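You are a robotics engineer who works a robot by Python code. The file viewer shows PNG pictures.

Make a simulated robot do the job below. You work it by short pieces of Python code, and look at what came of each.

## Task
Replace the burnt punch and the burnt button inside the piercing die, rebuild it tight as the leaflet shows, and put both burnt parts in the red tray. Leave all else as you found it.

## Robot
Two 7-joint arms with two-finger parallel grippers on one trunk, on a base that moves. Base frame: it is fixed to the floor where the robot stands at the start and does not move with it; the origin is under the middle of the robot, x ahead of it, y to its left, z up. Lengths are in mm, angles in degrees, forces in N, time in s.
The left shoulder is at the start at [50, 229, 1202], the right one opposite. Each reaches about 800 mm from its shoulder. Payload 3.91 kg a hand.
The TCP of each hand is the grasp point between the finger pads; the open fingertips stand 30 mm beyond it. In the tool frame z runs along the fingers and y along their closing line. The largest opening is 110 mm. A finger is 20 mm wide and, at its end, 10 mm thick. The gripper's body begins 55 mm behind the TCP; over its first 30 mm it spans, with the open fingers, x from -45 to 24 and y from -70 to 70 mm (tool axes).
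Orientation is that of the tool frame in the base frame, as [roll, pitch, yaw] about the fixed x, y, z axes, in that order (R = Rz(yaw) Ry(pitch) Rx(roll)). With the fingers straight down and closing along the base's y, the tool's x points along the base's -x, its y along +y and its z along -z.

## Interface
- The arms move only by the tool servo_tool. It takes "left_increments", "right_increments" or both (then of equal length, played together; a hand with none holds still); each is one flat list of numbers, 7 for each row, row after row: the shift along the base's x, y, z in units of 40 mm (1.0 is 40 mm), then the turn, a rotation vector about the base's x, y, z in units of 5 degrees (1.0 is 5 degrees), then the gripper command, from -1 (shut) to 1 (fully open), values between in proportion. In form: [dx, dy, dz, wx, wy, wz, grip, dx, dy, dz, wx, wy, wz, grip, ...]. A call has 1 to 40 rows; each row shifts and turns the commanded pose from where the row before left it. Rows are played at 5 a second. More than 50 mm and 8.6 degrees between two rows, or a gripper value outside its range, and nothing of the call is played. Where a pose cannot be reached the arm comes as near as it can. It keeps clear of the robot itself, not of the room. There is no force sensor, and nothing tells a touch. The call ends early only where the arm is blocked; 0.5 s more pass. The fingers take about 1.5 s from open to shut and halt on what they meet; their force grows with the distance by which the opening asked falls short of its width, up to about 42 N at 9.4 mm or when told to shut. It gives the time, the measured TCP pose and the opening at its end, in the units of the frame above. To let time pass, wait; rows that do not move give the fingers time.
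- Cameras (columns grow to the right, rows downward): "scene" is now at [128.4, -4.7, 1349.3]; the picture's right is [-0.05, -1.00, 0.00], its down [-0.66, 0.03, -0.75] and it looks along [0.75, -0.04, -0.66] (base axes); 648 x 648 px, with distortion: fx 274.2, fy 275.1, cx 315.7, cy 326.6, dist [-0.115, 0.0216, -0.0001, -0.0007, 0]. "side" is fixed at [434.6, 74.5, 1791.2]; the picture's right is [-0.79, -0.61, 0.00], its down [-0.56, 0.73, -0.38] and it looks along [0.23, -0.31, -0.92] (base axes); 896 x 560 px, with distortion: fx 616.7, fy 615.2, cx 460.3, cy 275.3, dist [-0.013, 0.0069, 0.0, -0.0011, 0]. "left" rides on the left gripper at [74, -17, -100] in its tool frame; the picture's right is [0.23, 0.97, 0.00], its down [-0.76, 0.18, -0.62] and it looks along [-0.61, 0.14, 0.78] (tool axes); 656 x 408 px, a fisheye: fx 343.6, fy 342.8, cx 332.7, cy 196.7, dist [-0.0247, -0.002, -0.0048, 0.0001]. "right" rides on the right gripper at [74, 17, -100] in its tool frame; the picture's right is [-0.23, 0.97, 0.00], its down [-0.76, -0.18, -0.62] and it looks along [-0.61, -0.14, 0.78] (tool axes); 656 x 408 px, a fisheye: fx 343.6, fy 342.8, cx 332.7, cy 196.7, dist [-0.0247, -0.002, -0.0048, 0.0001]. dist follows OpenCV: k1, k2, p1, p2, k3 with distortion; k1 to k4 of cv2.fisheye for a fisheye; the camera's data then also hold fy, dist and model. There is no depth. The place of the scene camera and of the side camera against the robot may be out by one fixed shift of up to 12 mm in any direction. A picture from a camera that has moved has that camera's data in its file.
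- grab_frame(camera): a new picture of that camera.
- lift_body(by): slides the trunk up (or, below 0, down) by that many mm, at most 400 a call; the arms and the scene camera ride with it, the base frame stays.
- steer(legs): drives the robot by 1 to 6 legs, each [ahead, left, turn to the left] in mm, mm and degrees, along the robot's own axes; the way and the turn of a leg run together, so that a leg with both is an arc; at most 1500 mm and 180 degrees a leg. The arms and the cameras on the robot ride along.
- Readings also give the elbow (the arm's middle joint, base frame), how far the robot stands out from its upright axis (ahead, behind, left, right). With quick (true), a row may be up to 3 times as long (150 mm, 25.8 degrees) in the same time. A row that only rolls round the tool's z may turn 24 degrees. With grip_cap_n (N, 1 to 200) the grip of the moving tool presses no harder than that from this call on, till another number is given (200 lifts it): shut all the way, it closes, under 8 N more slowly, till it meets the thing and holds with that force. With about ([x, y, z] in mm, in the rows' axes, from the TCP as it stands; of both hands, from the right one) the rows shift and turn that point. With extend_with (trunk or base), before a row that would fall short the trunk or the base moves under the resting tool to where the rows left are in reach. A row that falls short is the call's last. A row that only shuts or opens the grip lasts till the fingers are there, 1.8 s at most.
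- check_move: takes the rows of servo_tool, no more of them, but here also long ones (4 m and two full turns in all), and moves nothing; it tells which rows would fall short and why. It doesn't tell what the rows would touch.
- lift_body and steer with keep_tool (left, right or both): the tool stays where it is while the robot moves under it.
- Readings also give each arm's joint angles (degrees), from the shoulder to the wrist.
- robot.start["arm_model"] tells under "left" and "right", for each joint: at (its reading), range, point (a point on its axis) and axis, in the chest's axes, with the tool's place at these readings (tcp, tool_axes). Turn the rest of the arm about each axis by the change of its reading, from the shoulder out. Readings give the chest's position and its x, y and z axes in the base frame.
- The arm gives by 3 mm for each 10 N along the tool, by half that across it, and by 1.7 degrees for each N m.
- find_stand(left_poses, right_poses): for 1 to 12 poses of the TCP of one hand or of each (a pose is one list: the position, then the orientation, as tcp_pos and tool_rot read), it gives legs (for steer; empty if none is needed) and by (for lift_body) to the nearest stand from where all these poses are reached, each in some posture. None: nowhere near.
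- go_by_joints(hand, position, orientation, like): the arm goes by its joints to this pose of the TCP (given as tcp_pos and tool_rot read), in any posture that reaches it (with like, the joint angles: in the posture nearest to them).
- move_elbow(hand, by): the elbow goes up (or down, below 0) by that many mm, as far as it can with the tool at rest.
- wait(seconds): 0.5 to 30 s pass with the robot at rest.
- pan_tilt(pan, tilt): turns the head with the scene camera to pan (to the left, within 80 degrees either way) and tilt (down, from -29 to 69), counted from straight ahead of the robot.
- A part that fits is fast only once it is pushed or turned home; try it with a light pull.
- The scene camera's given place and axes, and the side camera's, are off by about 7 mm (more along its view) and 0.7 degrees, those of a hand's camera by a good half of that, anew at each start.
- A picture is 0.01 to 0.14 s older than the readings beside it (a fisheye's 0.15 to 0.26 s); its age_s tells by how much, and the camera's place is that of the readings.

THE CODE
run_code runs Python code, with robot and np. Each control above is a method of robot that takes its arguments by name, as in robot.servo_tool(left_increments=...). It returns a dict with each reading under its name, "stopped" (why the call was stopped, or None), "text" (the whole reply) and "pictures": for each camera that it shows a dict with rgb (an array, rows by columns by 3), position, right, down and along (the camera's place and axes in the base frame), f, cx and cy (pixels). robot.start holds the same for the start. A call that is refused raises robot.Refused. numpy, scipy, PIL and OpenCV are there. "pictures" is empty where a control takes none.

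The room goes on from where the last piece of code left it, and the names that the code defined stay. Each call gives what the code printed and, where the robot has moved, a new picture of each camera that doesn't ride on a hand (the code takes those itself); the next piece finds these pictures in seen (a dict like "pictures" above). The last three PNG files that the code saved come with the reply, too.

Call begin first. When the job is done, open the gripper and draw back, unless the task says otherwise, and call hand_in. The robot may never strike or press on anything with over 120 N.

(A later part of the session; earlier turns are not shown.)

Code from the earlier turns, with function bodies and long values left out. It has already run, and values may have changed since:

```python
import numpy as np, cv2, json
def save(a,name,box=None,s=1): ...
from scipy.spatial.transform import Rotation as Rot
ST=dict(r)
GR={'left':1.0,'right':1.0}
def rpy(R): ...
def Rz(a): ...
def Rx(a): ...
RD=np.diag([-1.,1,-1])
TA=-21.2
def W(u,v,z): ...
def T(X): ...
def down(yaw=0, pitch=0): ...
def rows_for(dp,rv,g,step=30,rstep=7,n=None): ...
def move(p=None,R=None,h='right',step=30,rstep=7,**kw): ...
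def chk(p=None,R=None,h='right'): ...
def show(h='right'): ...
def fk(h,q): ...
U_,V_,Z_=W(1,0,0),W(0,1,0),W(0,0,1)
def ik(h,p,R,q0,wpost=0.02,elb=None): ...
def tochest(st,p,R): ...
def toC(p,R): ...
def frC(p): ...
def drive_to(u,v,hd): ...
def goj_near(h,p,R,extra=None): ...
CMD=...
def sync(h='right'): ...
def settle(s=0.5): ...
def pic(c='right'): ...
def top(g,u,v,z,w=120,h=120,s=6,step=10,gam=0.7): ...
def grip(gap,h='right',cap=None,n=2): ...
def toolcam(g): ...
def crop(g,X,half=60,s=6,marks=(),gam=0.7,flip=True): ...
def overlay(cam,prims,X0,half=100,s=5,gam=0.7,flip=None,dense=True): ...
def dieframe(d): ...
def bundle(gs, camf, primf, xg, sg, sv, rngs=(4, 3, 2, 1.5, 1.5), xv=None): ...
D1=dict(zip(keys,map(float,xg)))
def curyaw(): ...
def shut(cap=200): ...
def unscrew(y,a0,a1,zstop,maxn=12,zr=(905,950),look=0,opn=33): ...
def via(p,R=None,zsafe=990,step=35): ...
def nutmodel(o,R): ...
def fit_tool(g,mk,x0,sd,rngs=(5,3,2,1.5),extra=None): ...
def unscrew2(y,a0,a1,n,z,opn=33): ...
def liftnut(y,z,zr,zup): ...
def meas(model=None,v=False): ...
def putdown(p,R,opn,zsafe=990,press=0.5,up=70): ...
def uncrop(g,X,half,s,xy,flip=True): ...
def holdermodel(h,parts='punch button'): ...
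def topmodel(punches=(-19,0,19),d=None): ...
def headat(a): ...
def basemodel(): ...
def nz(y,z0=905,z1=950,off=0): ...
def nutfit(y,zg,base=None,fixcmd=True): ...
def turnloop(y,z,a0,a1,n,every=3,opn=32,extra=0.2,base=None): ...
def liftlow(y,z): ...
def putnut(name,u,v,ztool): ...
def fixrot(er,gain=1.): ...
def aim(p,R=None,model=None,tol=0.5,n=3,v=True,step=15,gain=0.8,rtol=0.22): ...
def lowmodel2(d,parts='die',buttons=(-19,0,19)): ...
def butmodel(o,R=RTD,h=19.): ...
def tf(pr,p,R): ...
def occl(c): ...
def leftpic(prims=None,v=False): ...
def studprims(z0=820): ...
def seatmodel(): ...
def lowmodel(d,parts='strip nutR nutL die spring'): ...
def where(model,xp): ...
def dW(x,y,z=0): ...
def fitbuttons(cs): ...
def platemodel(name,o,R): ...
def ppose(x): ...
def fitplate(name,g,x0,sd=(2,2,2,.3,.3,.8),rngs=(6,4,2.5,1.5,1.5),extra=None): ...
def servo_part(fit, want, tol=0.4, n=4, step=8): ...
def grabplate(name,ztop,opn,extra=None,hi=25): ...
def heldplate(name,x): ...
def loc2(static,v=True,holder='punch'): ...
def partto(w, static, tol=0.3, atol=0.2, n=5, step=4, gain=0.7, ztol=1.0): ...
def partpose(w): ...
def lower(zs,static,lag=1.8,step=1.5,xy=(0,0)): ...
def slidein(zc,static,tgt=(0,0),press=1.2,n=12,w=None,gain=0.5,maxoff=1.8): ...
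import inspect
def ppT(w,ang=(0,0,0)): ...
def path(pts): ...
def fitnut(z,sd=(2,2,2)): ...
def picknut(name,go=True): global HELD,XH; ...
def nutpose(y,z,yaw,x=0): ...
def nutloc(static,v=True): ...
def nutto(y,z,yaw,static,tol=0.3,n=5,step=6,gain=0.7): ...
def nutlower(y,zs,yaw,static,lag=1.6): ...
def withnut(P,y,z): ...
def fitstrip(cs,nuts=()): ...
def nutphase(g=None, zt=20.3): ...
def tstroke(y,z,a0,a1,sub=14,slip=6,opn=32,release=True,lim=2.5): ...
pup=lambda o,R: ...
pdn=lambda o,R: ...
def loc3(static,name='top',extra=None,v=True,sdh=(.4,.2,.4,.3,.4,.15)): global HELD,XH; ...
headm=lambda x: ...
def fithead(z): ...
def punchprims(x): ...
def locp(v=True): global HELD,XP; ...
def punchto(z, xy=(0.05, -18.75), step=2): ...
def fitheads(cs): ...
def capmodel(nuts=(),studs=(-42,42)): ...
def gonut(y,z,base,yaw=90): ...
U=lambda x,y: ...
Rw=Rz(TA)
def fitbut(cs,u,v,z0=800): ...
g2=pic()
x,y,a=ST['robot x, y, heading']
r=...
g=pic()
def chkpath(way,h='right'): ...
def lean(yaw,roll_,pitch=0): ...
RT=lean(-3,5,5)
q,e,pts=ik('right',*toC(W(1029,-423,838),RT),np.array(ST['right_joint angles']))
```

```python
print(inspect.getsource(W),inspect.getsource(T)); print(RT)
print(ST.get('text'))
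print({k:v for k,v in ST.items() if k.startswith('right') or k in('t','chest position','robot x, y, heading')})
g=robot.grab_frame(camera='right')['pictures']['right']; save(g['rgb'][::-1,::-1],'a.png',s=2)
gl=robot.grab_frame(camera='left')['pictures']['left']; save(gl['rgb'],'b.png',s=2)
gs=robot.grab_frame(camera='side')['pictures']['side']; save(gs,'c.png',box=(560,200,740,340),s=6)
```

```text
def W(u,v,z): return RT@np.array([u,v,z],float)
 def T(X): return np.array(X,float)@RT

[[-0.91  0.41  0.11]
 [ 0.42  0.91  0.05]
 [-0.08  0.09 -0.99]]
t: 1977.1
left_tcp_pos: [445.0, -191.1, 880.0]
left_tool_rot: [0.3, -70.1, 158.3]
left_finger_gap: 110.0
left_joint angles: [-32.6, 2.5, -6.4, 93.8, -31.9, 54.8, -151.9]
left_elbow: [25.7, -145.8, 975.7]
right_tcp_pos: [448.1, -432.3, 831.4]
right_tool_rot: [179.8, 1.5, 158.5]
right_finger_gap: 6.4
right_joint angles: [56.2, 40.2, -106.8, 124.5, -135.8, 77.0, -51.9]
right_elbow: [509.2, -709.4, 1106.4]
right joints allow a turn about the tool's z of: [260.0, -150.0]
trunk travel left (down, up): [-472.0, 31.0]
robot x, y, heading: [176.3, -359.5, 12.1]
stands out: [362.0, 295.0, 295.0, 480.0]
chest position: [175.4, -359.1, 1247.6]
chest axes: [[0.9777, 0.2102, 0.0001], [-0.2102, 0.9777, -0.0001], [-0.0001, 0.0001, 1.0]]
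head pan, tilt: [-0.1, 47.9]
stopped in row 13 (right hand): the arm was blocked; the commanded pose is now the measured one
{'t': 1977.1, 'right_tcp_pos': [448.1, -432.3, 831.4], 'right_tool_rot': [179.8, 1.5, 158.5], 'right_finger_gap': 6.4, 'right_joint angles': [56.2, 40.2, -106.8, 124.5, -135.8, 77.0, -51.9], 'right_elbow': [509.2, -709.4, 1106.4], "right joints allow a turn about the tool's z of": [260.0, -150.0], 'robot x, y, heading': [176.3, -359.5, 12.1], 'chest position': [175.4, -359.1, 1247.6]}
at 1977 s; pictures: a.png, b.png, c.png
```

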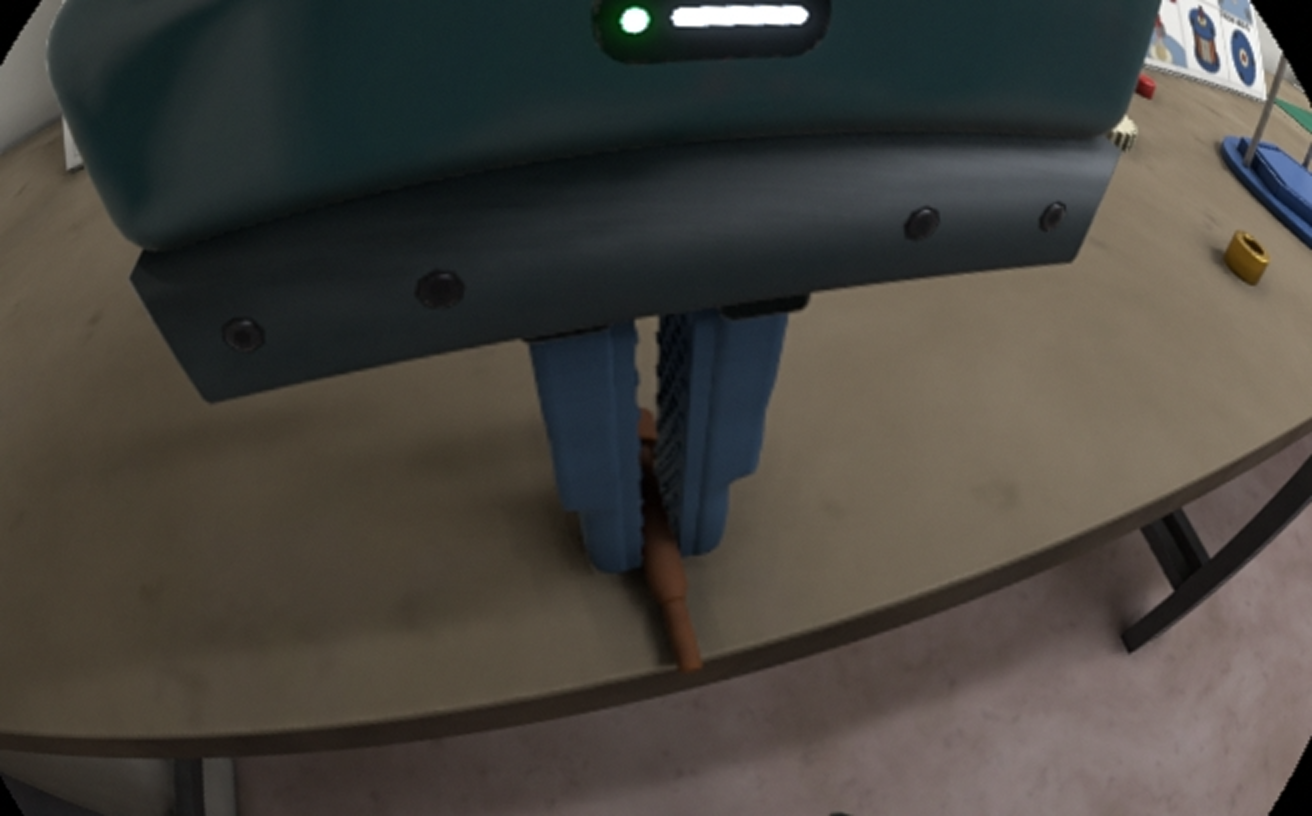

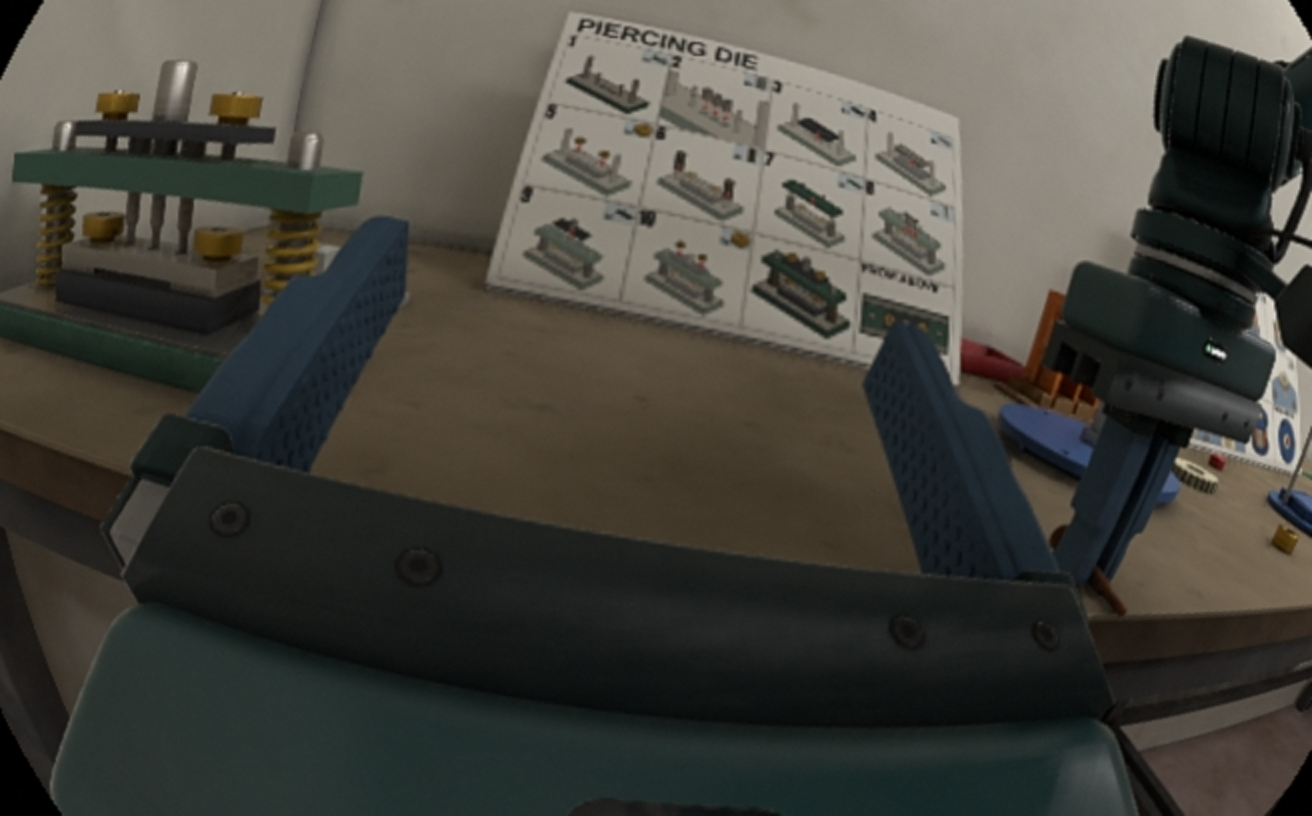

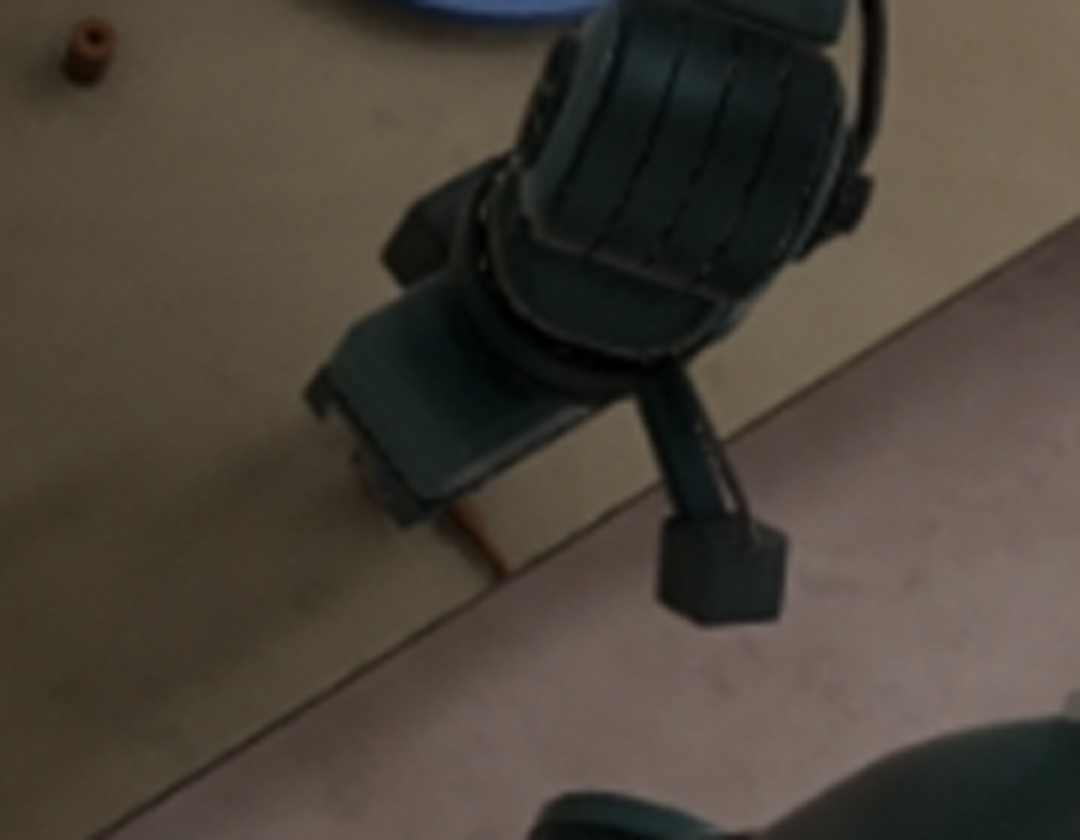

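```python
RT=Rz(TA); RT_OK=RT.copy()
print('left tcp in table frame (was 484,-17,880):',T(ST['left_tcp_pos']),' right',T(ST['right_tcp_pos']),' die',T(dieframe(D1)[0]))
import types
used=set()
for n in ['W','T','down','delta','move','play','rows_for','pose','sync','meas','camat','blend3','aim','via','putdown','grip','gcmd','shut','fixrot','toC','frC','chestT','pic','upd','proj','ray','top','warp','bundle','lean','err']:
    co=globals()[n].__code__; names=set(co.co_names)
    for k in co.co_consts:
        if isinstance(k,types.CodeType): names|=set(k.co_names)
    used|={m for m in names if m in globals() and not callable(globals()[m]) and not isinstance(globals()[m],types.ModuleType)}
print(used); print(RD,U_,V_,Z_,TA)
_move=move
def move(p=None,R=None,h='right',**kw):
    assert np.allclose(RT,RT_OK)
    if p is not None and h=='right':
        q_=np.array(p,float)@RT_OK
        assert 520<q_[0]<1045 and -520<q_[1]<300 and 829<q_[2]<1200, ('target out of the work box',q_)
    return _move(p,R,h=h,**kw)
assert np.abs(T(ST['left_tcp_pos'])-[484,-17,880]).max()<4
sync('right'); move(CMD['right'][0]+[0,0,15],None,step=5); move(CMD['right'][0]+[0,0,100],None,step=20); settle(); show()
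g=pic(); save(np.hstack([crop(toolcam(q),np.array([5,0,25.]),75,4) for q in (g2,g)]),'a.png')
```

```text
left tcp in table frame (was 484,-17,880): [483.99 -17.24 880.  ]  right [ 574.1 -241.   831.4]  die [651.23 217.82   0.  ]
{'RT', 'c', 'R0m', 'sd', 'g0', 'e', 'GR', 'TA', 'RES', 'ST', 'U_', 'tn', 'CMD', 'n', 'V_', 'MNT', 'PICS', 'RD', 'robot'}
[[-1.  0.  0.]
 [ 0.  1.  0.]
 [ 0.  0. -1.]] [ 0.93 -0.36  0.  ] [0.36 0.93 0.  ] [0. 0. 1.] -21.2
right uvz [ 574.79 -242.77  945.3 ] rot [179.7   1.5 158.5] gap 6.4 q [67.0, 43.2, -97.2, 139.3, -119.5, 89.0, -48.6] elb [ 750.31 -481.24 1156.9 ] chest [175.8, -359.5, 1249.5] t 1980.0
at 1980 s; pictures: scene, side, a.png
```

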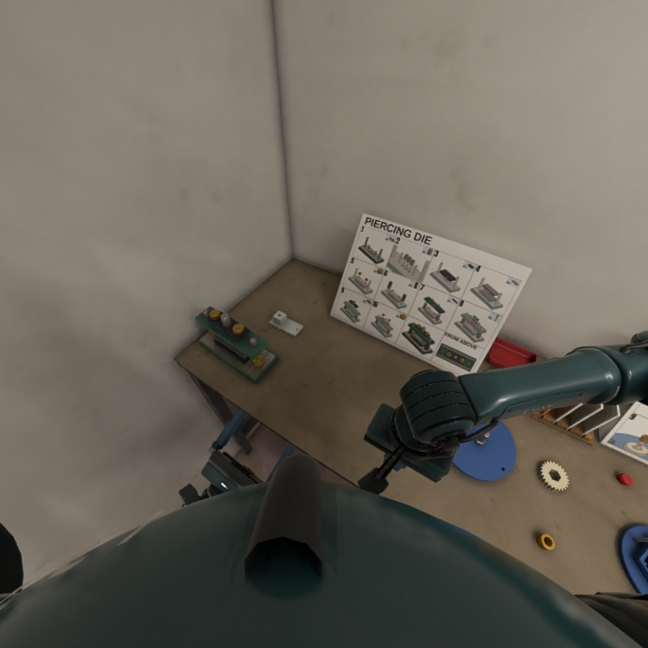

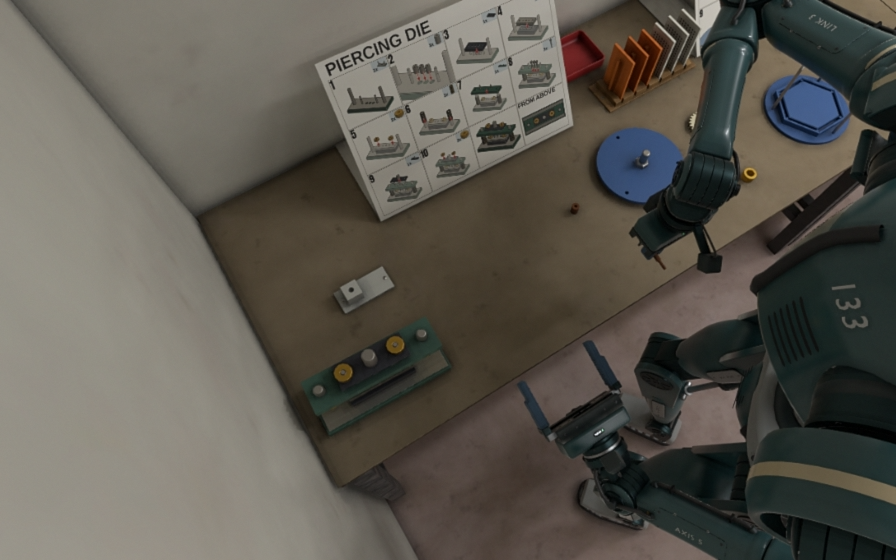

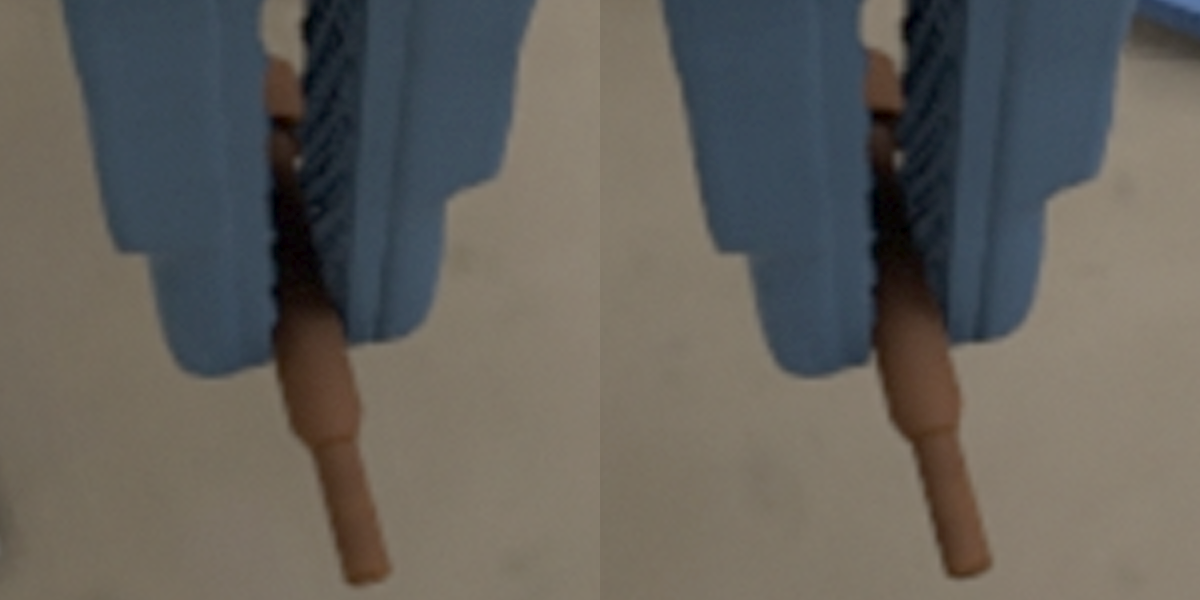

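```python
Rtray=lean(-3,5,5)
q,e,pts=ik('right',*toC(W(1029,-423,838),Rtray),np.array([85.7,55.8,-87.3,100.0,-92.5,90.5,-100])); print(q.round(0),round(e,2),[T(frC(p)).round(0) for p in pts])
way=[(W(680,-270,1040),down(0)),(W(800,-445,1050),down(-3)),(W(900,-445,1030),lean(-3,0,10)),(W(990,-445,1000),lean(-3,0,5))]
t=chkpath(way); print(t[:300])
if t.startswith('every') and e<2:
    for p_,R__ in way[:3]: move(p_,R__,step=20)
    settle(); cD=meas(None,True); show()
    save(top(cD,1020,-430,823,200,200,4,20),'a.png'); save(cD['rgb'][::-1,::-1],'b.png',s=2)
```

```text
[  62.   48.  -83.   35.  -86.   60. -160.] 0.03 [array([ 426., -382., 1250.]), array([ 461., -435., 1250.]), array([ 545., -463., 1220.]), array([ 745., -508., 1145.]), array([ 835., -499., 1108.]), array([1012., -439., 1027.]), array([1017., -434.,  972.])]
16 rows
every row is in reach
tcp(die) [ 266.39 -657.47 1028.91] err [ 0.22 -1.44 -1.09] [-0.21 -0.32 -0.01] gap 6.4
right uvz [ 899.86 -445.65 1028.2 ] rot [-179.8   10.3  155.8] gap 6.4 q [74.1, 85.1, -79.3, 104.0, -101.3, 79.7, -123.7] elb [ 665.91 -668.21 1242.4 ] chest [175.8, -359.5, 1249.5] t 1986.9
at 1987 s; pictures: scene, side, a.png, b.png
```

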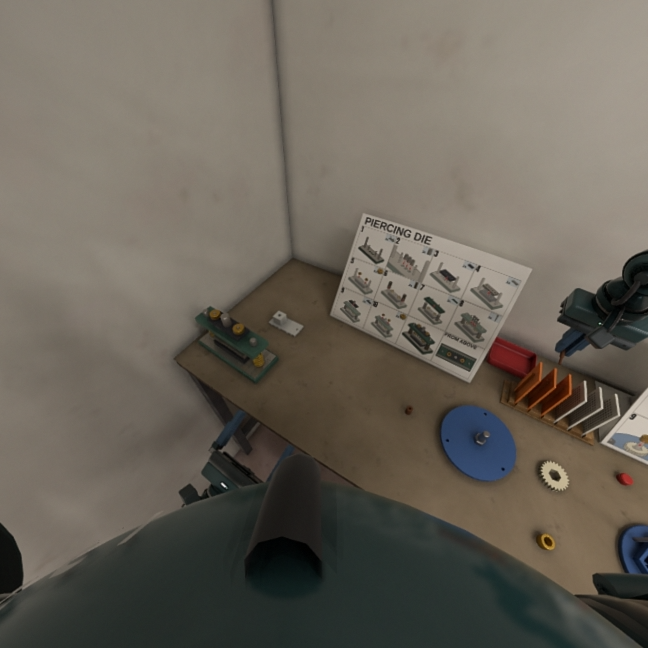

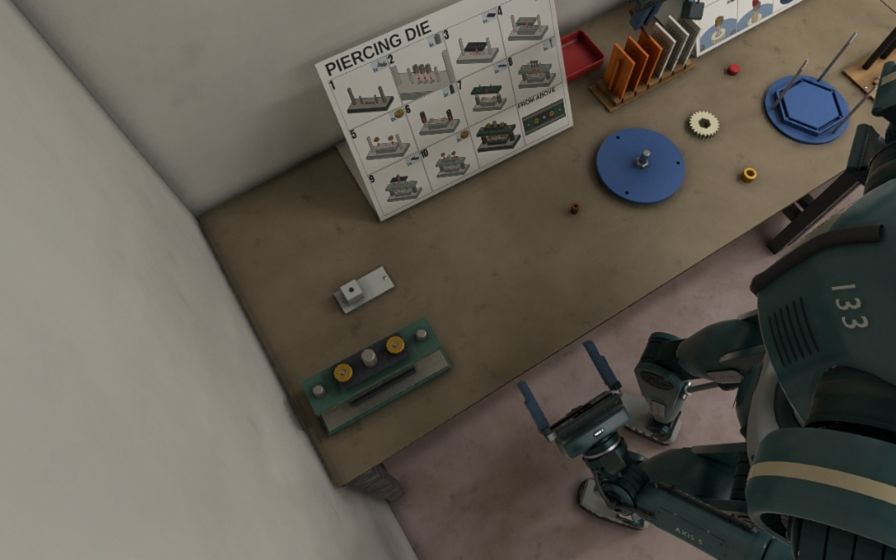

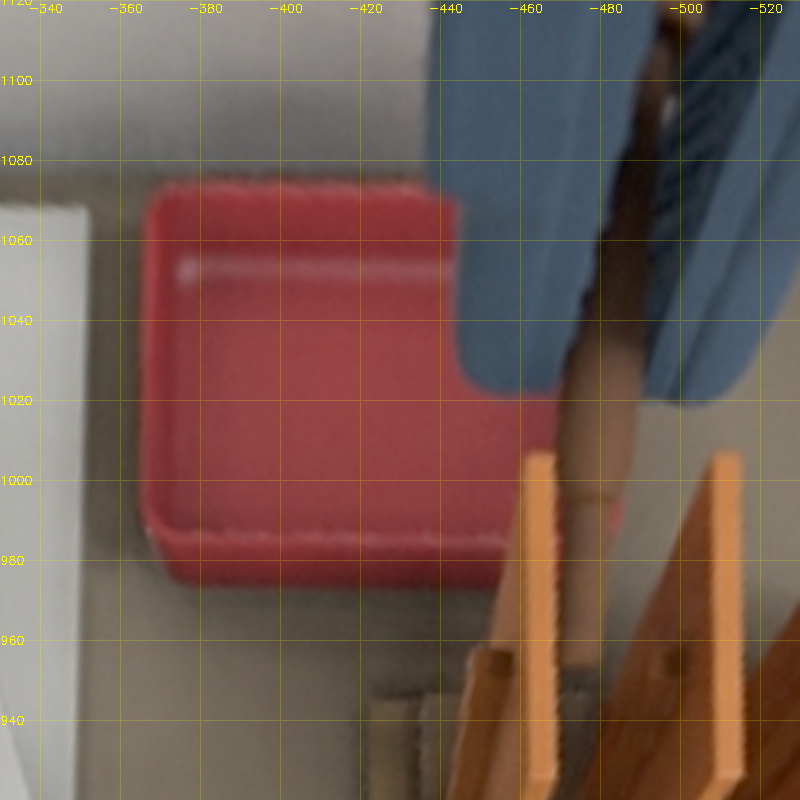

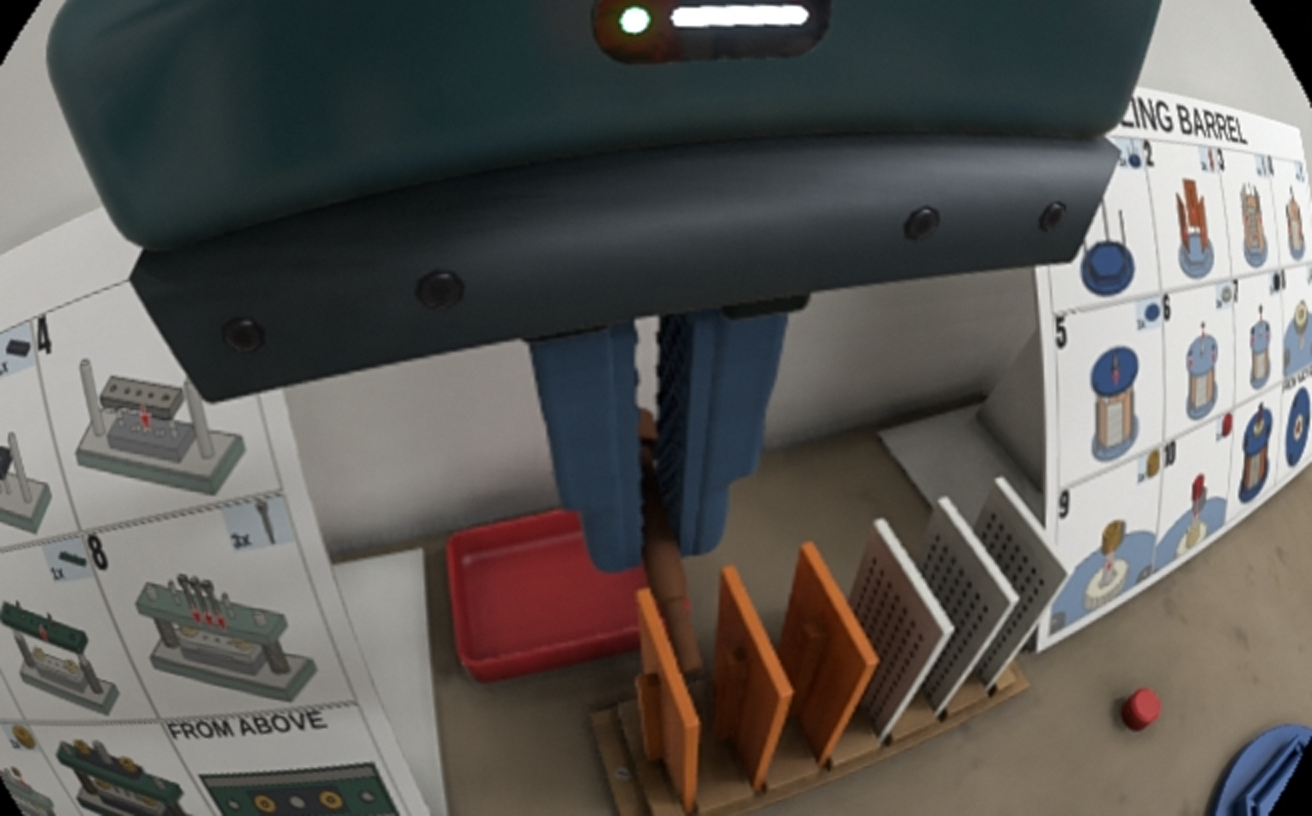

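```python
way=[(W(1000,-443,1000),lean(-3,0,5)),(W(1027,-440,930),lean(-3,3,5)),(W(1029,-428,885),Rtray),(W(1029,-424,866),Rtray)]
t=chkpath(way); print(t[:300])
if t.startswith('every'):
    for p_,R__,s_ in zip(*zip(*way),(15,10,6,4)): move(p_,R__,step=s_)
    settle(); cE=meas(None,True); show()
    save(cE['rgb'][::-1,::-1],'b.png',s=2); gs=pic('scene'); save(gs,'a.png',box=(440,260,620,440),s=6)
```

```text
8 rows
every row is in reach
tcp(die) [ 394.34 -633.85  865.24] err [-0.25 -2.2  -0.76] [-0.26 -0.32 -0.15] gap 6.4
right uvz [1028.59 -425.53  865.1 ] rot [175.2   5.1 155.2] gap 6.4 q [64.0, 51.5, -83.4, 40.7, -87.4, 62.3, -156.1] elb [ 746.79 -523.9  1162.  ] chest [175.4, -359.4, 1252.3] t 1995.1
at 1995 s; pictures: scene, side, b.png, a.png
```

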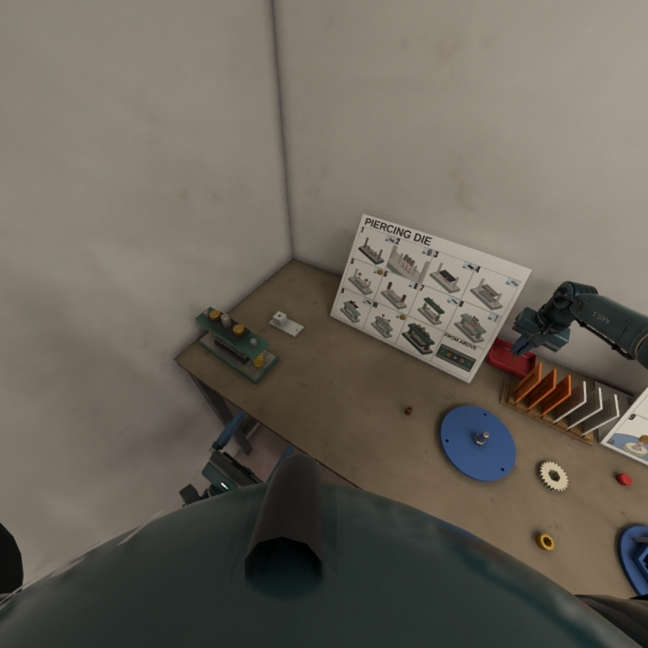

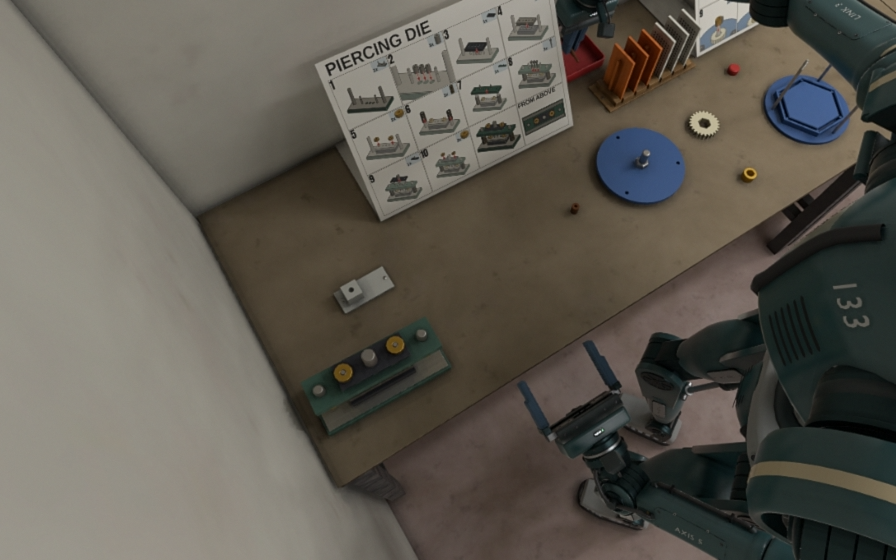

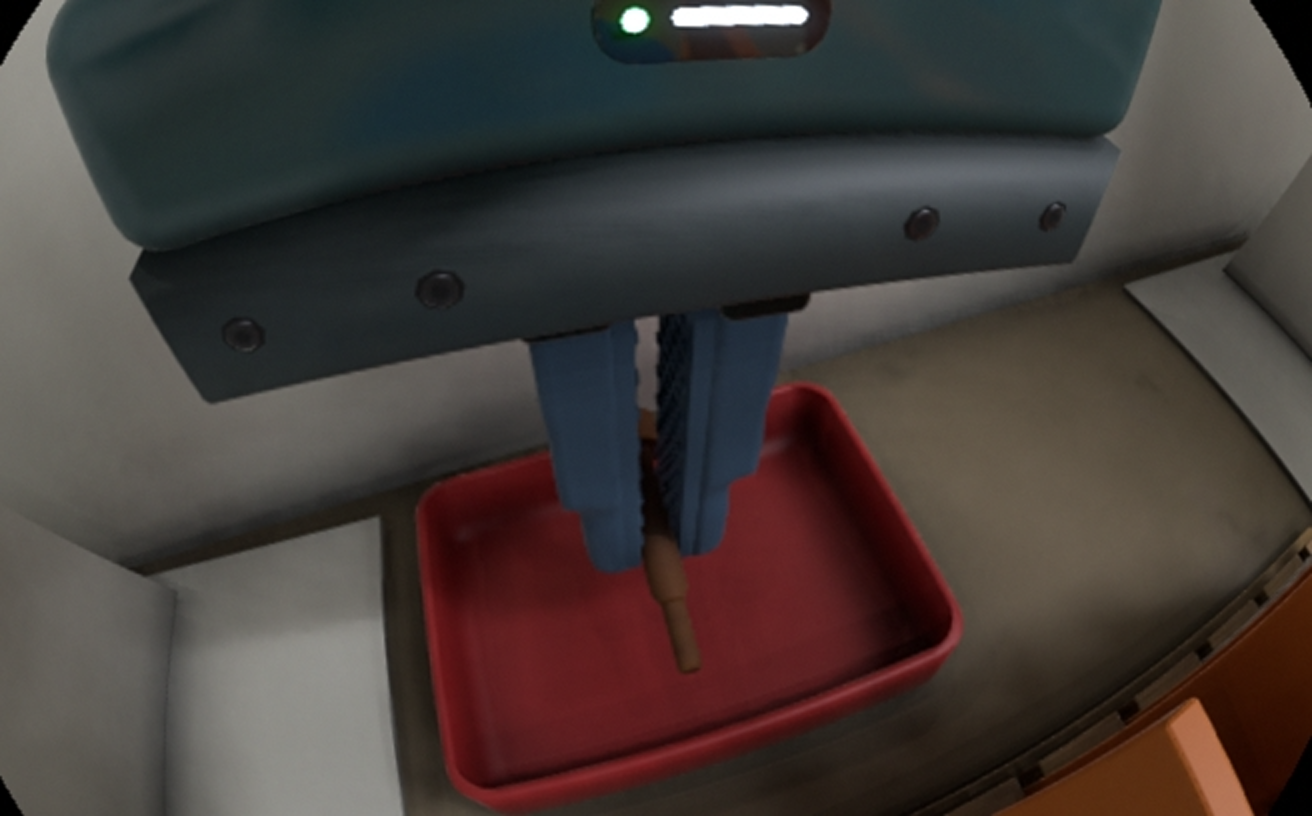

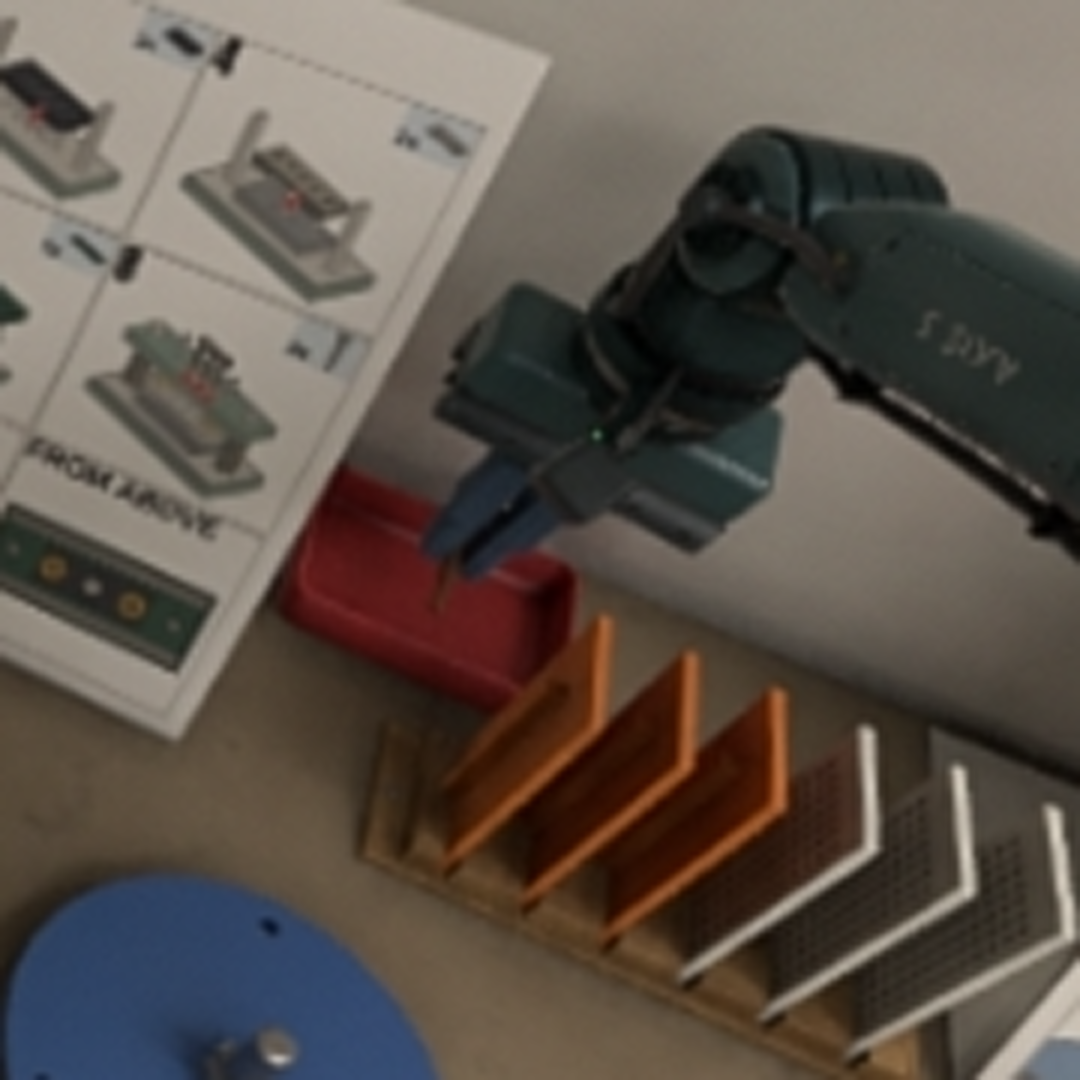

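```python
CMD['right'][0]=CMD['right'][0]+0.7*meas.e
for z_ in (850,842):
    move(W(1030,-420,z_),Rtray,step=4); settle(); c=meas(None,True)
CMD['right'][0]=CMD['right'][0]+0.5*meas.e
move(W(1030,-420,837.5),Rtray,step=1.5); settle(); ca=meas(None,True)
grip(12); grip(20); settle(1.0); cb=meas(None,True)
move(W(1030,-421,865),Rtray,step=6); settle(); cc_=meas(None,True)
save(np.hstack([q['rgb'][::-1,::-1][100:408,170:510] for q in (ca,cb,cc_)]),'a.png',s=1.8)
```

```text
tcp(die) [ 395.83 -628.26  849.35] err [ 0.38 -0.65 -0.65] [-0.25 -0.33 -0.18] gap 6.4
tcp(die) [ 396.   -629.04  842.09] err [ 0.53 -1.43  0.09] [-0.25 -0.32 -0.2 ] gap 6.4
tcp(die) [ 396.1  -627.61  837.96] err [0.66 0.   0.46] [-0.24 -0.33 -0.21] gap 6.4
tcp(die) [ 396.1  -627.61  838.05] err [0.66 0.   0.55] [-0.24 -0.33 -0.21] gap 19.8
tcp(die) [ 396.14 -628.77  865.49] err [ 0.68 -0.16  0.49] [-0.22 -0.32 -0.19] gap 19.8
at 2004 s; pictures: scene, side, a.png
```

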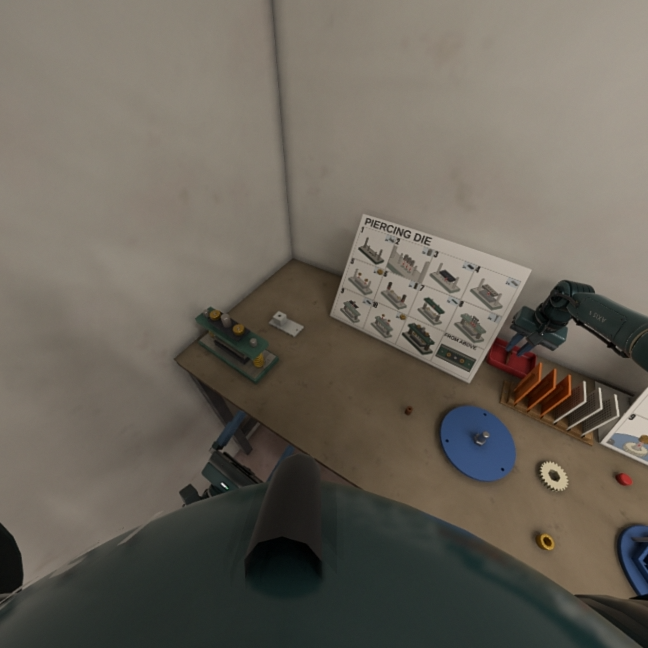

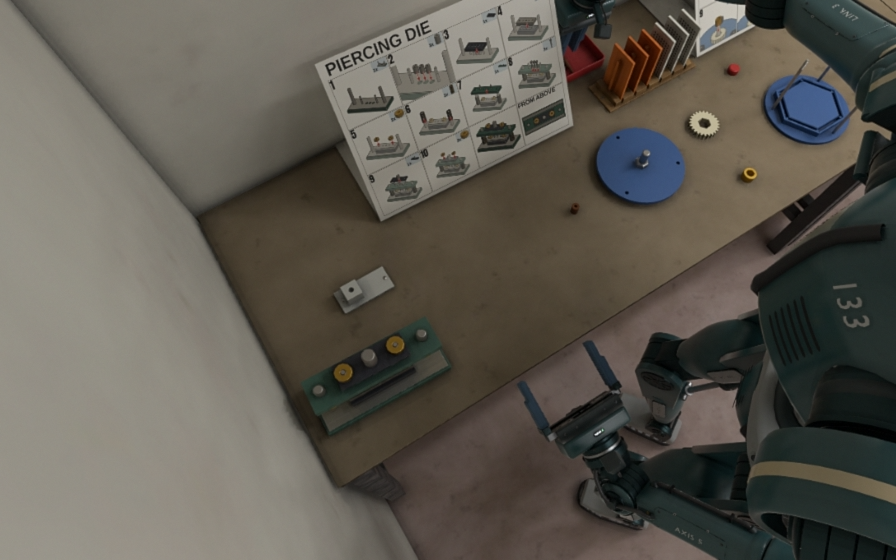

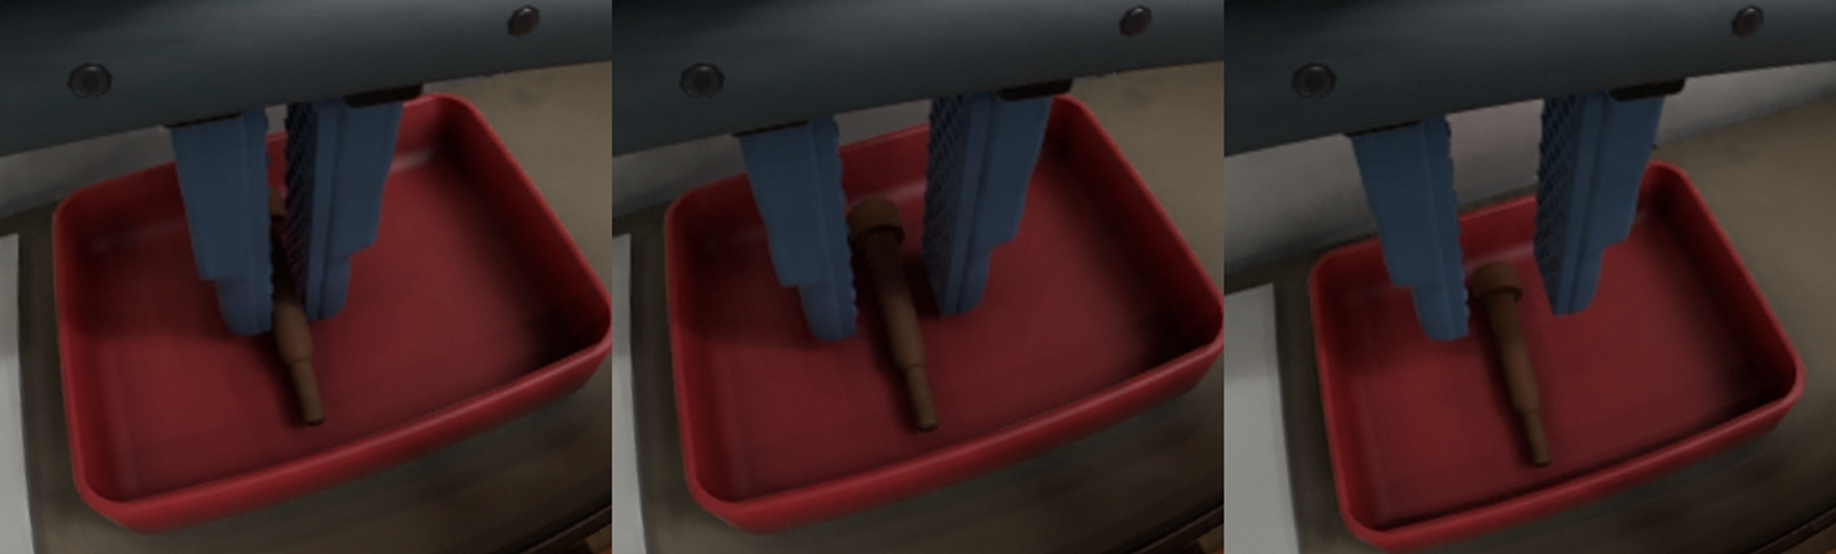

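```python
save(top(cc_,1029,-426,806,140,140,6,10),'b.png')
way=[(W(1029,-428,890),Rtray),(W(1027,-440,935),lean(-3,3,5)),(W(1000,-443,1005),lean(-3,0,5)),(W(800,-443,1020),down(0)),(W(740,-235,980),down(0)),(W(740,-235,885),down(0))]
t=chkpath(way); print(t[:300]); assert t.startswith('every')
for (p_,R__),s_ in zip(way,(8,12,15,25,25,15)): move(p_,R__,step=s_)
grip(34); settle(); c=meas(None,True); xb=fitbut([c],739.6,-234.6); print(xb,bundle.med); show()
save(overlay(c,butmodel(W(xb[0],xb[1],818),Rw,18),W(740,-235,812),110,4),'a.png')
```

```text
20 rows
every row is in reach
tcp(die) [ 100.41 -449.39  885.16] err [-0.23  0.95  0.16] [-0.27 -0.18 -0.03] gap 33.3
[ 738.59 -235.02] [0.18]
right uvz [ 739.55 -233.67  885.6 ] rot [-179.7    0.2  158.8] gap 33.3 q [66.6, 50.7, -94.9, 108.7, -112.3, 73.8, -84.6] elb [ 749.23 -516.62 1166.6 ] chest [174.7, -360.5, 1252.2] t 2016.1
at 2016 s; pictures: scene, side, b.png, a.png
```

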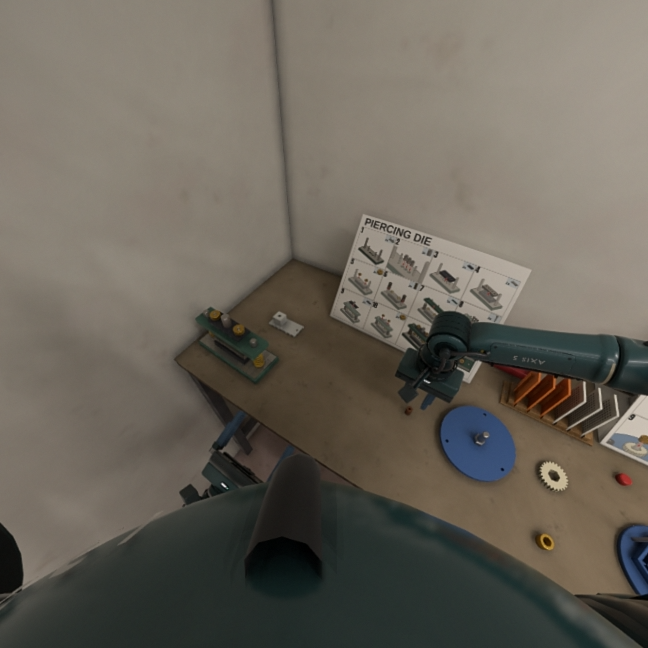

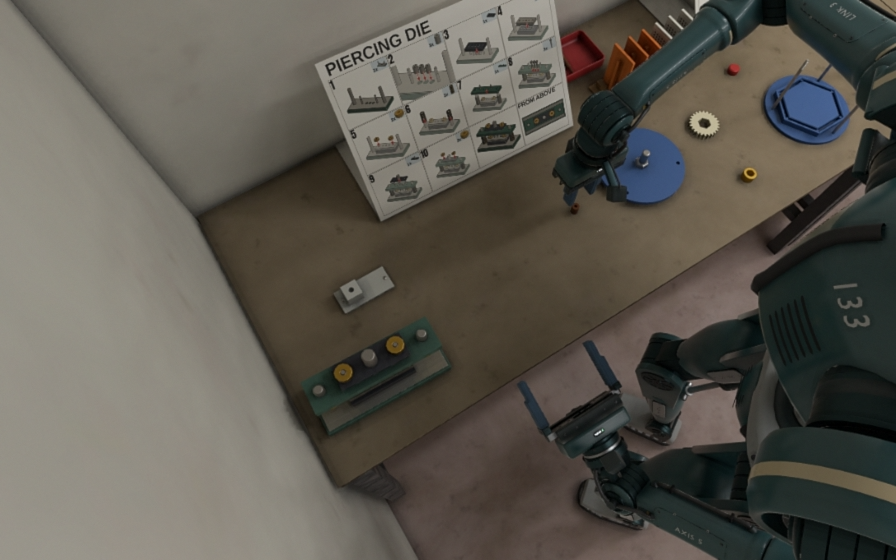

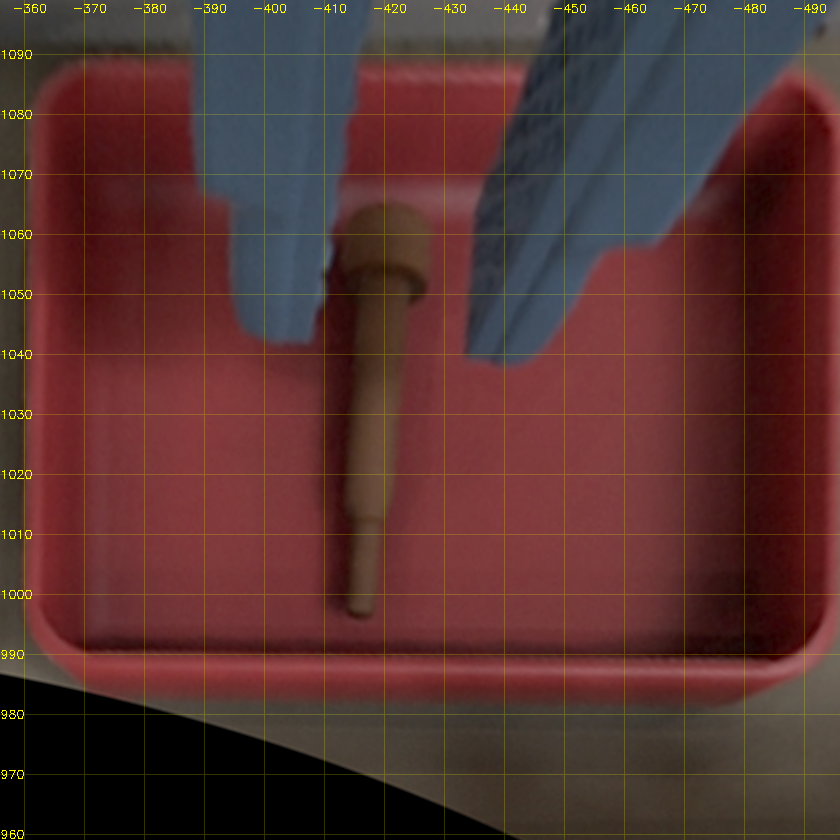

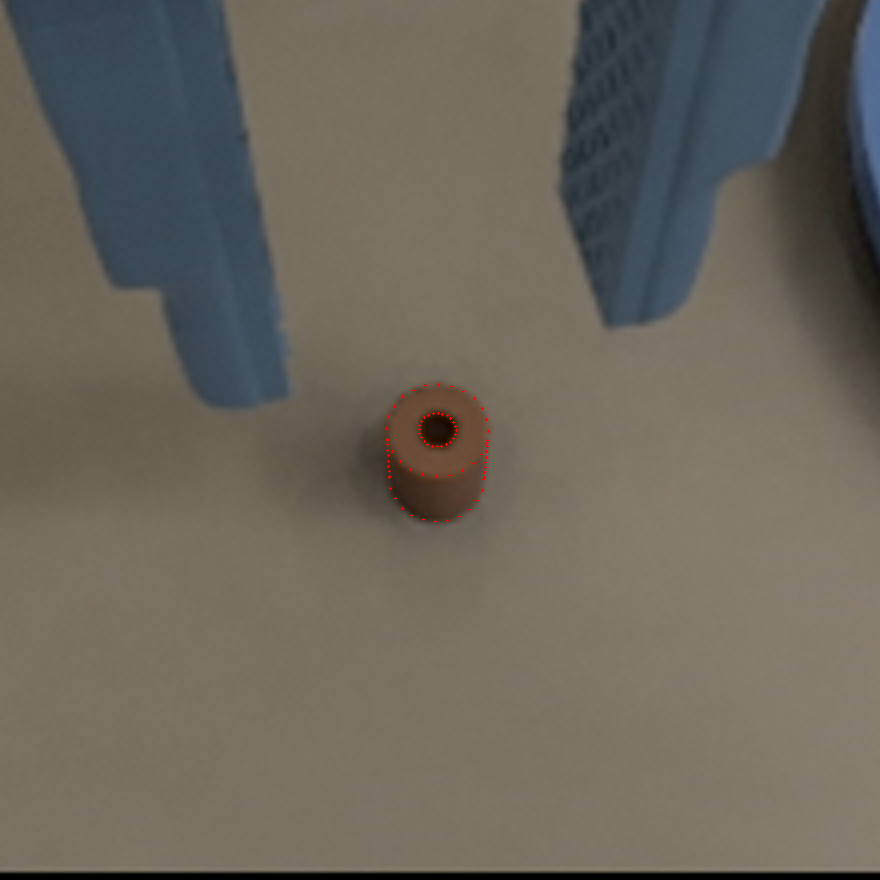

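```python
CMD['right'][0]=CMD['right'][0]+0.7*meas.e
move(W(xb[0],xb[1],853),down(0),step=8); settle(); c=meas(None,True); xb=fitbut([c],*xb); CMD['right'][0]=CMD['right'][0]+0.6*meas.e
move(W(xb[0],xb[1],839),down(0),step=4); settle(); c=meas(None,True)
gap=shut(25); settle(); zg=meas(None,True)['tp'][2]; print(gap,zg); assert 11<gap<15
move(W(xb[0],xb[1],849),None,step=4)
Rb2=down(-15)
way=[(W(740,-235,990),down(0)),(W(800,-448,1020),down(-8)),(W(1005,-450,1000),Rb2),(W(1013,-450,900),Rb2),(W(1013,-450,870),Rb2)]
t=chkpath(way+[(W(1013,-450,840),Rb2)]); print(t[:300]); assert t.startswith('every')
for (p_,R__),s_ in zip(way,(20,22,18,10,5)): move(p_,R__,step=s_)
settle(); cE=meas(None,True); show()
save(cE['rgb'][::-1,::-1],'b.png',s=2); gs=pic('scene'); save(gs,'a.png',box=(440,260,620,440),s=6)
```

```text
tcp(die) [  98.43 -451.33  853.96] err [-0.85 -0.91  0.96] [-0.27 -0.21 -0.02] gap 33.3
tcp(die) [ 100.07 -450.19  838.8 ] err [ 0.32  0.88 -0.2 ] [-0.19 -0.19 -0.1 ] gap 33.3
tcp(die) [ 100.16 -450.14  838.95] err [ 0.42  0.93 -0.05] [-0.19 -0.19 -0.1 ] gap 12.9
12.9 838.9453368011605
21 rows
every row is in reach
tcp(die) [ 379.59 -658.44  868.58] err [ 0.35 -0.38 -1.42] [-0.33 -0.36  0.11] gap 12.9
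right uvz [1012.91 -450.07  867.7 ] rot [-179.8    0.4  143.9] gap 12.9 q [65.0, 53.1, -84.4, 42.0, -89.6, 68.9, -143.5] elb [ 743.42 -532.07 1166.  ] chest [174.4, -359.5, 1248.0] t 2035.1
at 2035 s; pictures: scene, side, b.png, a.png
```

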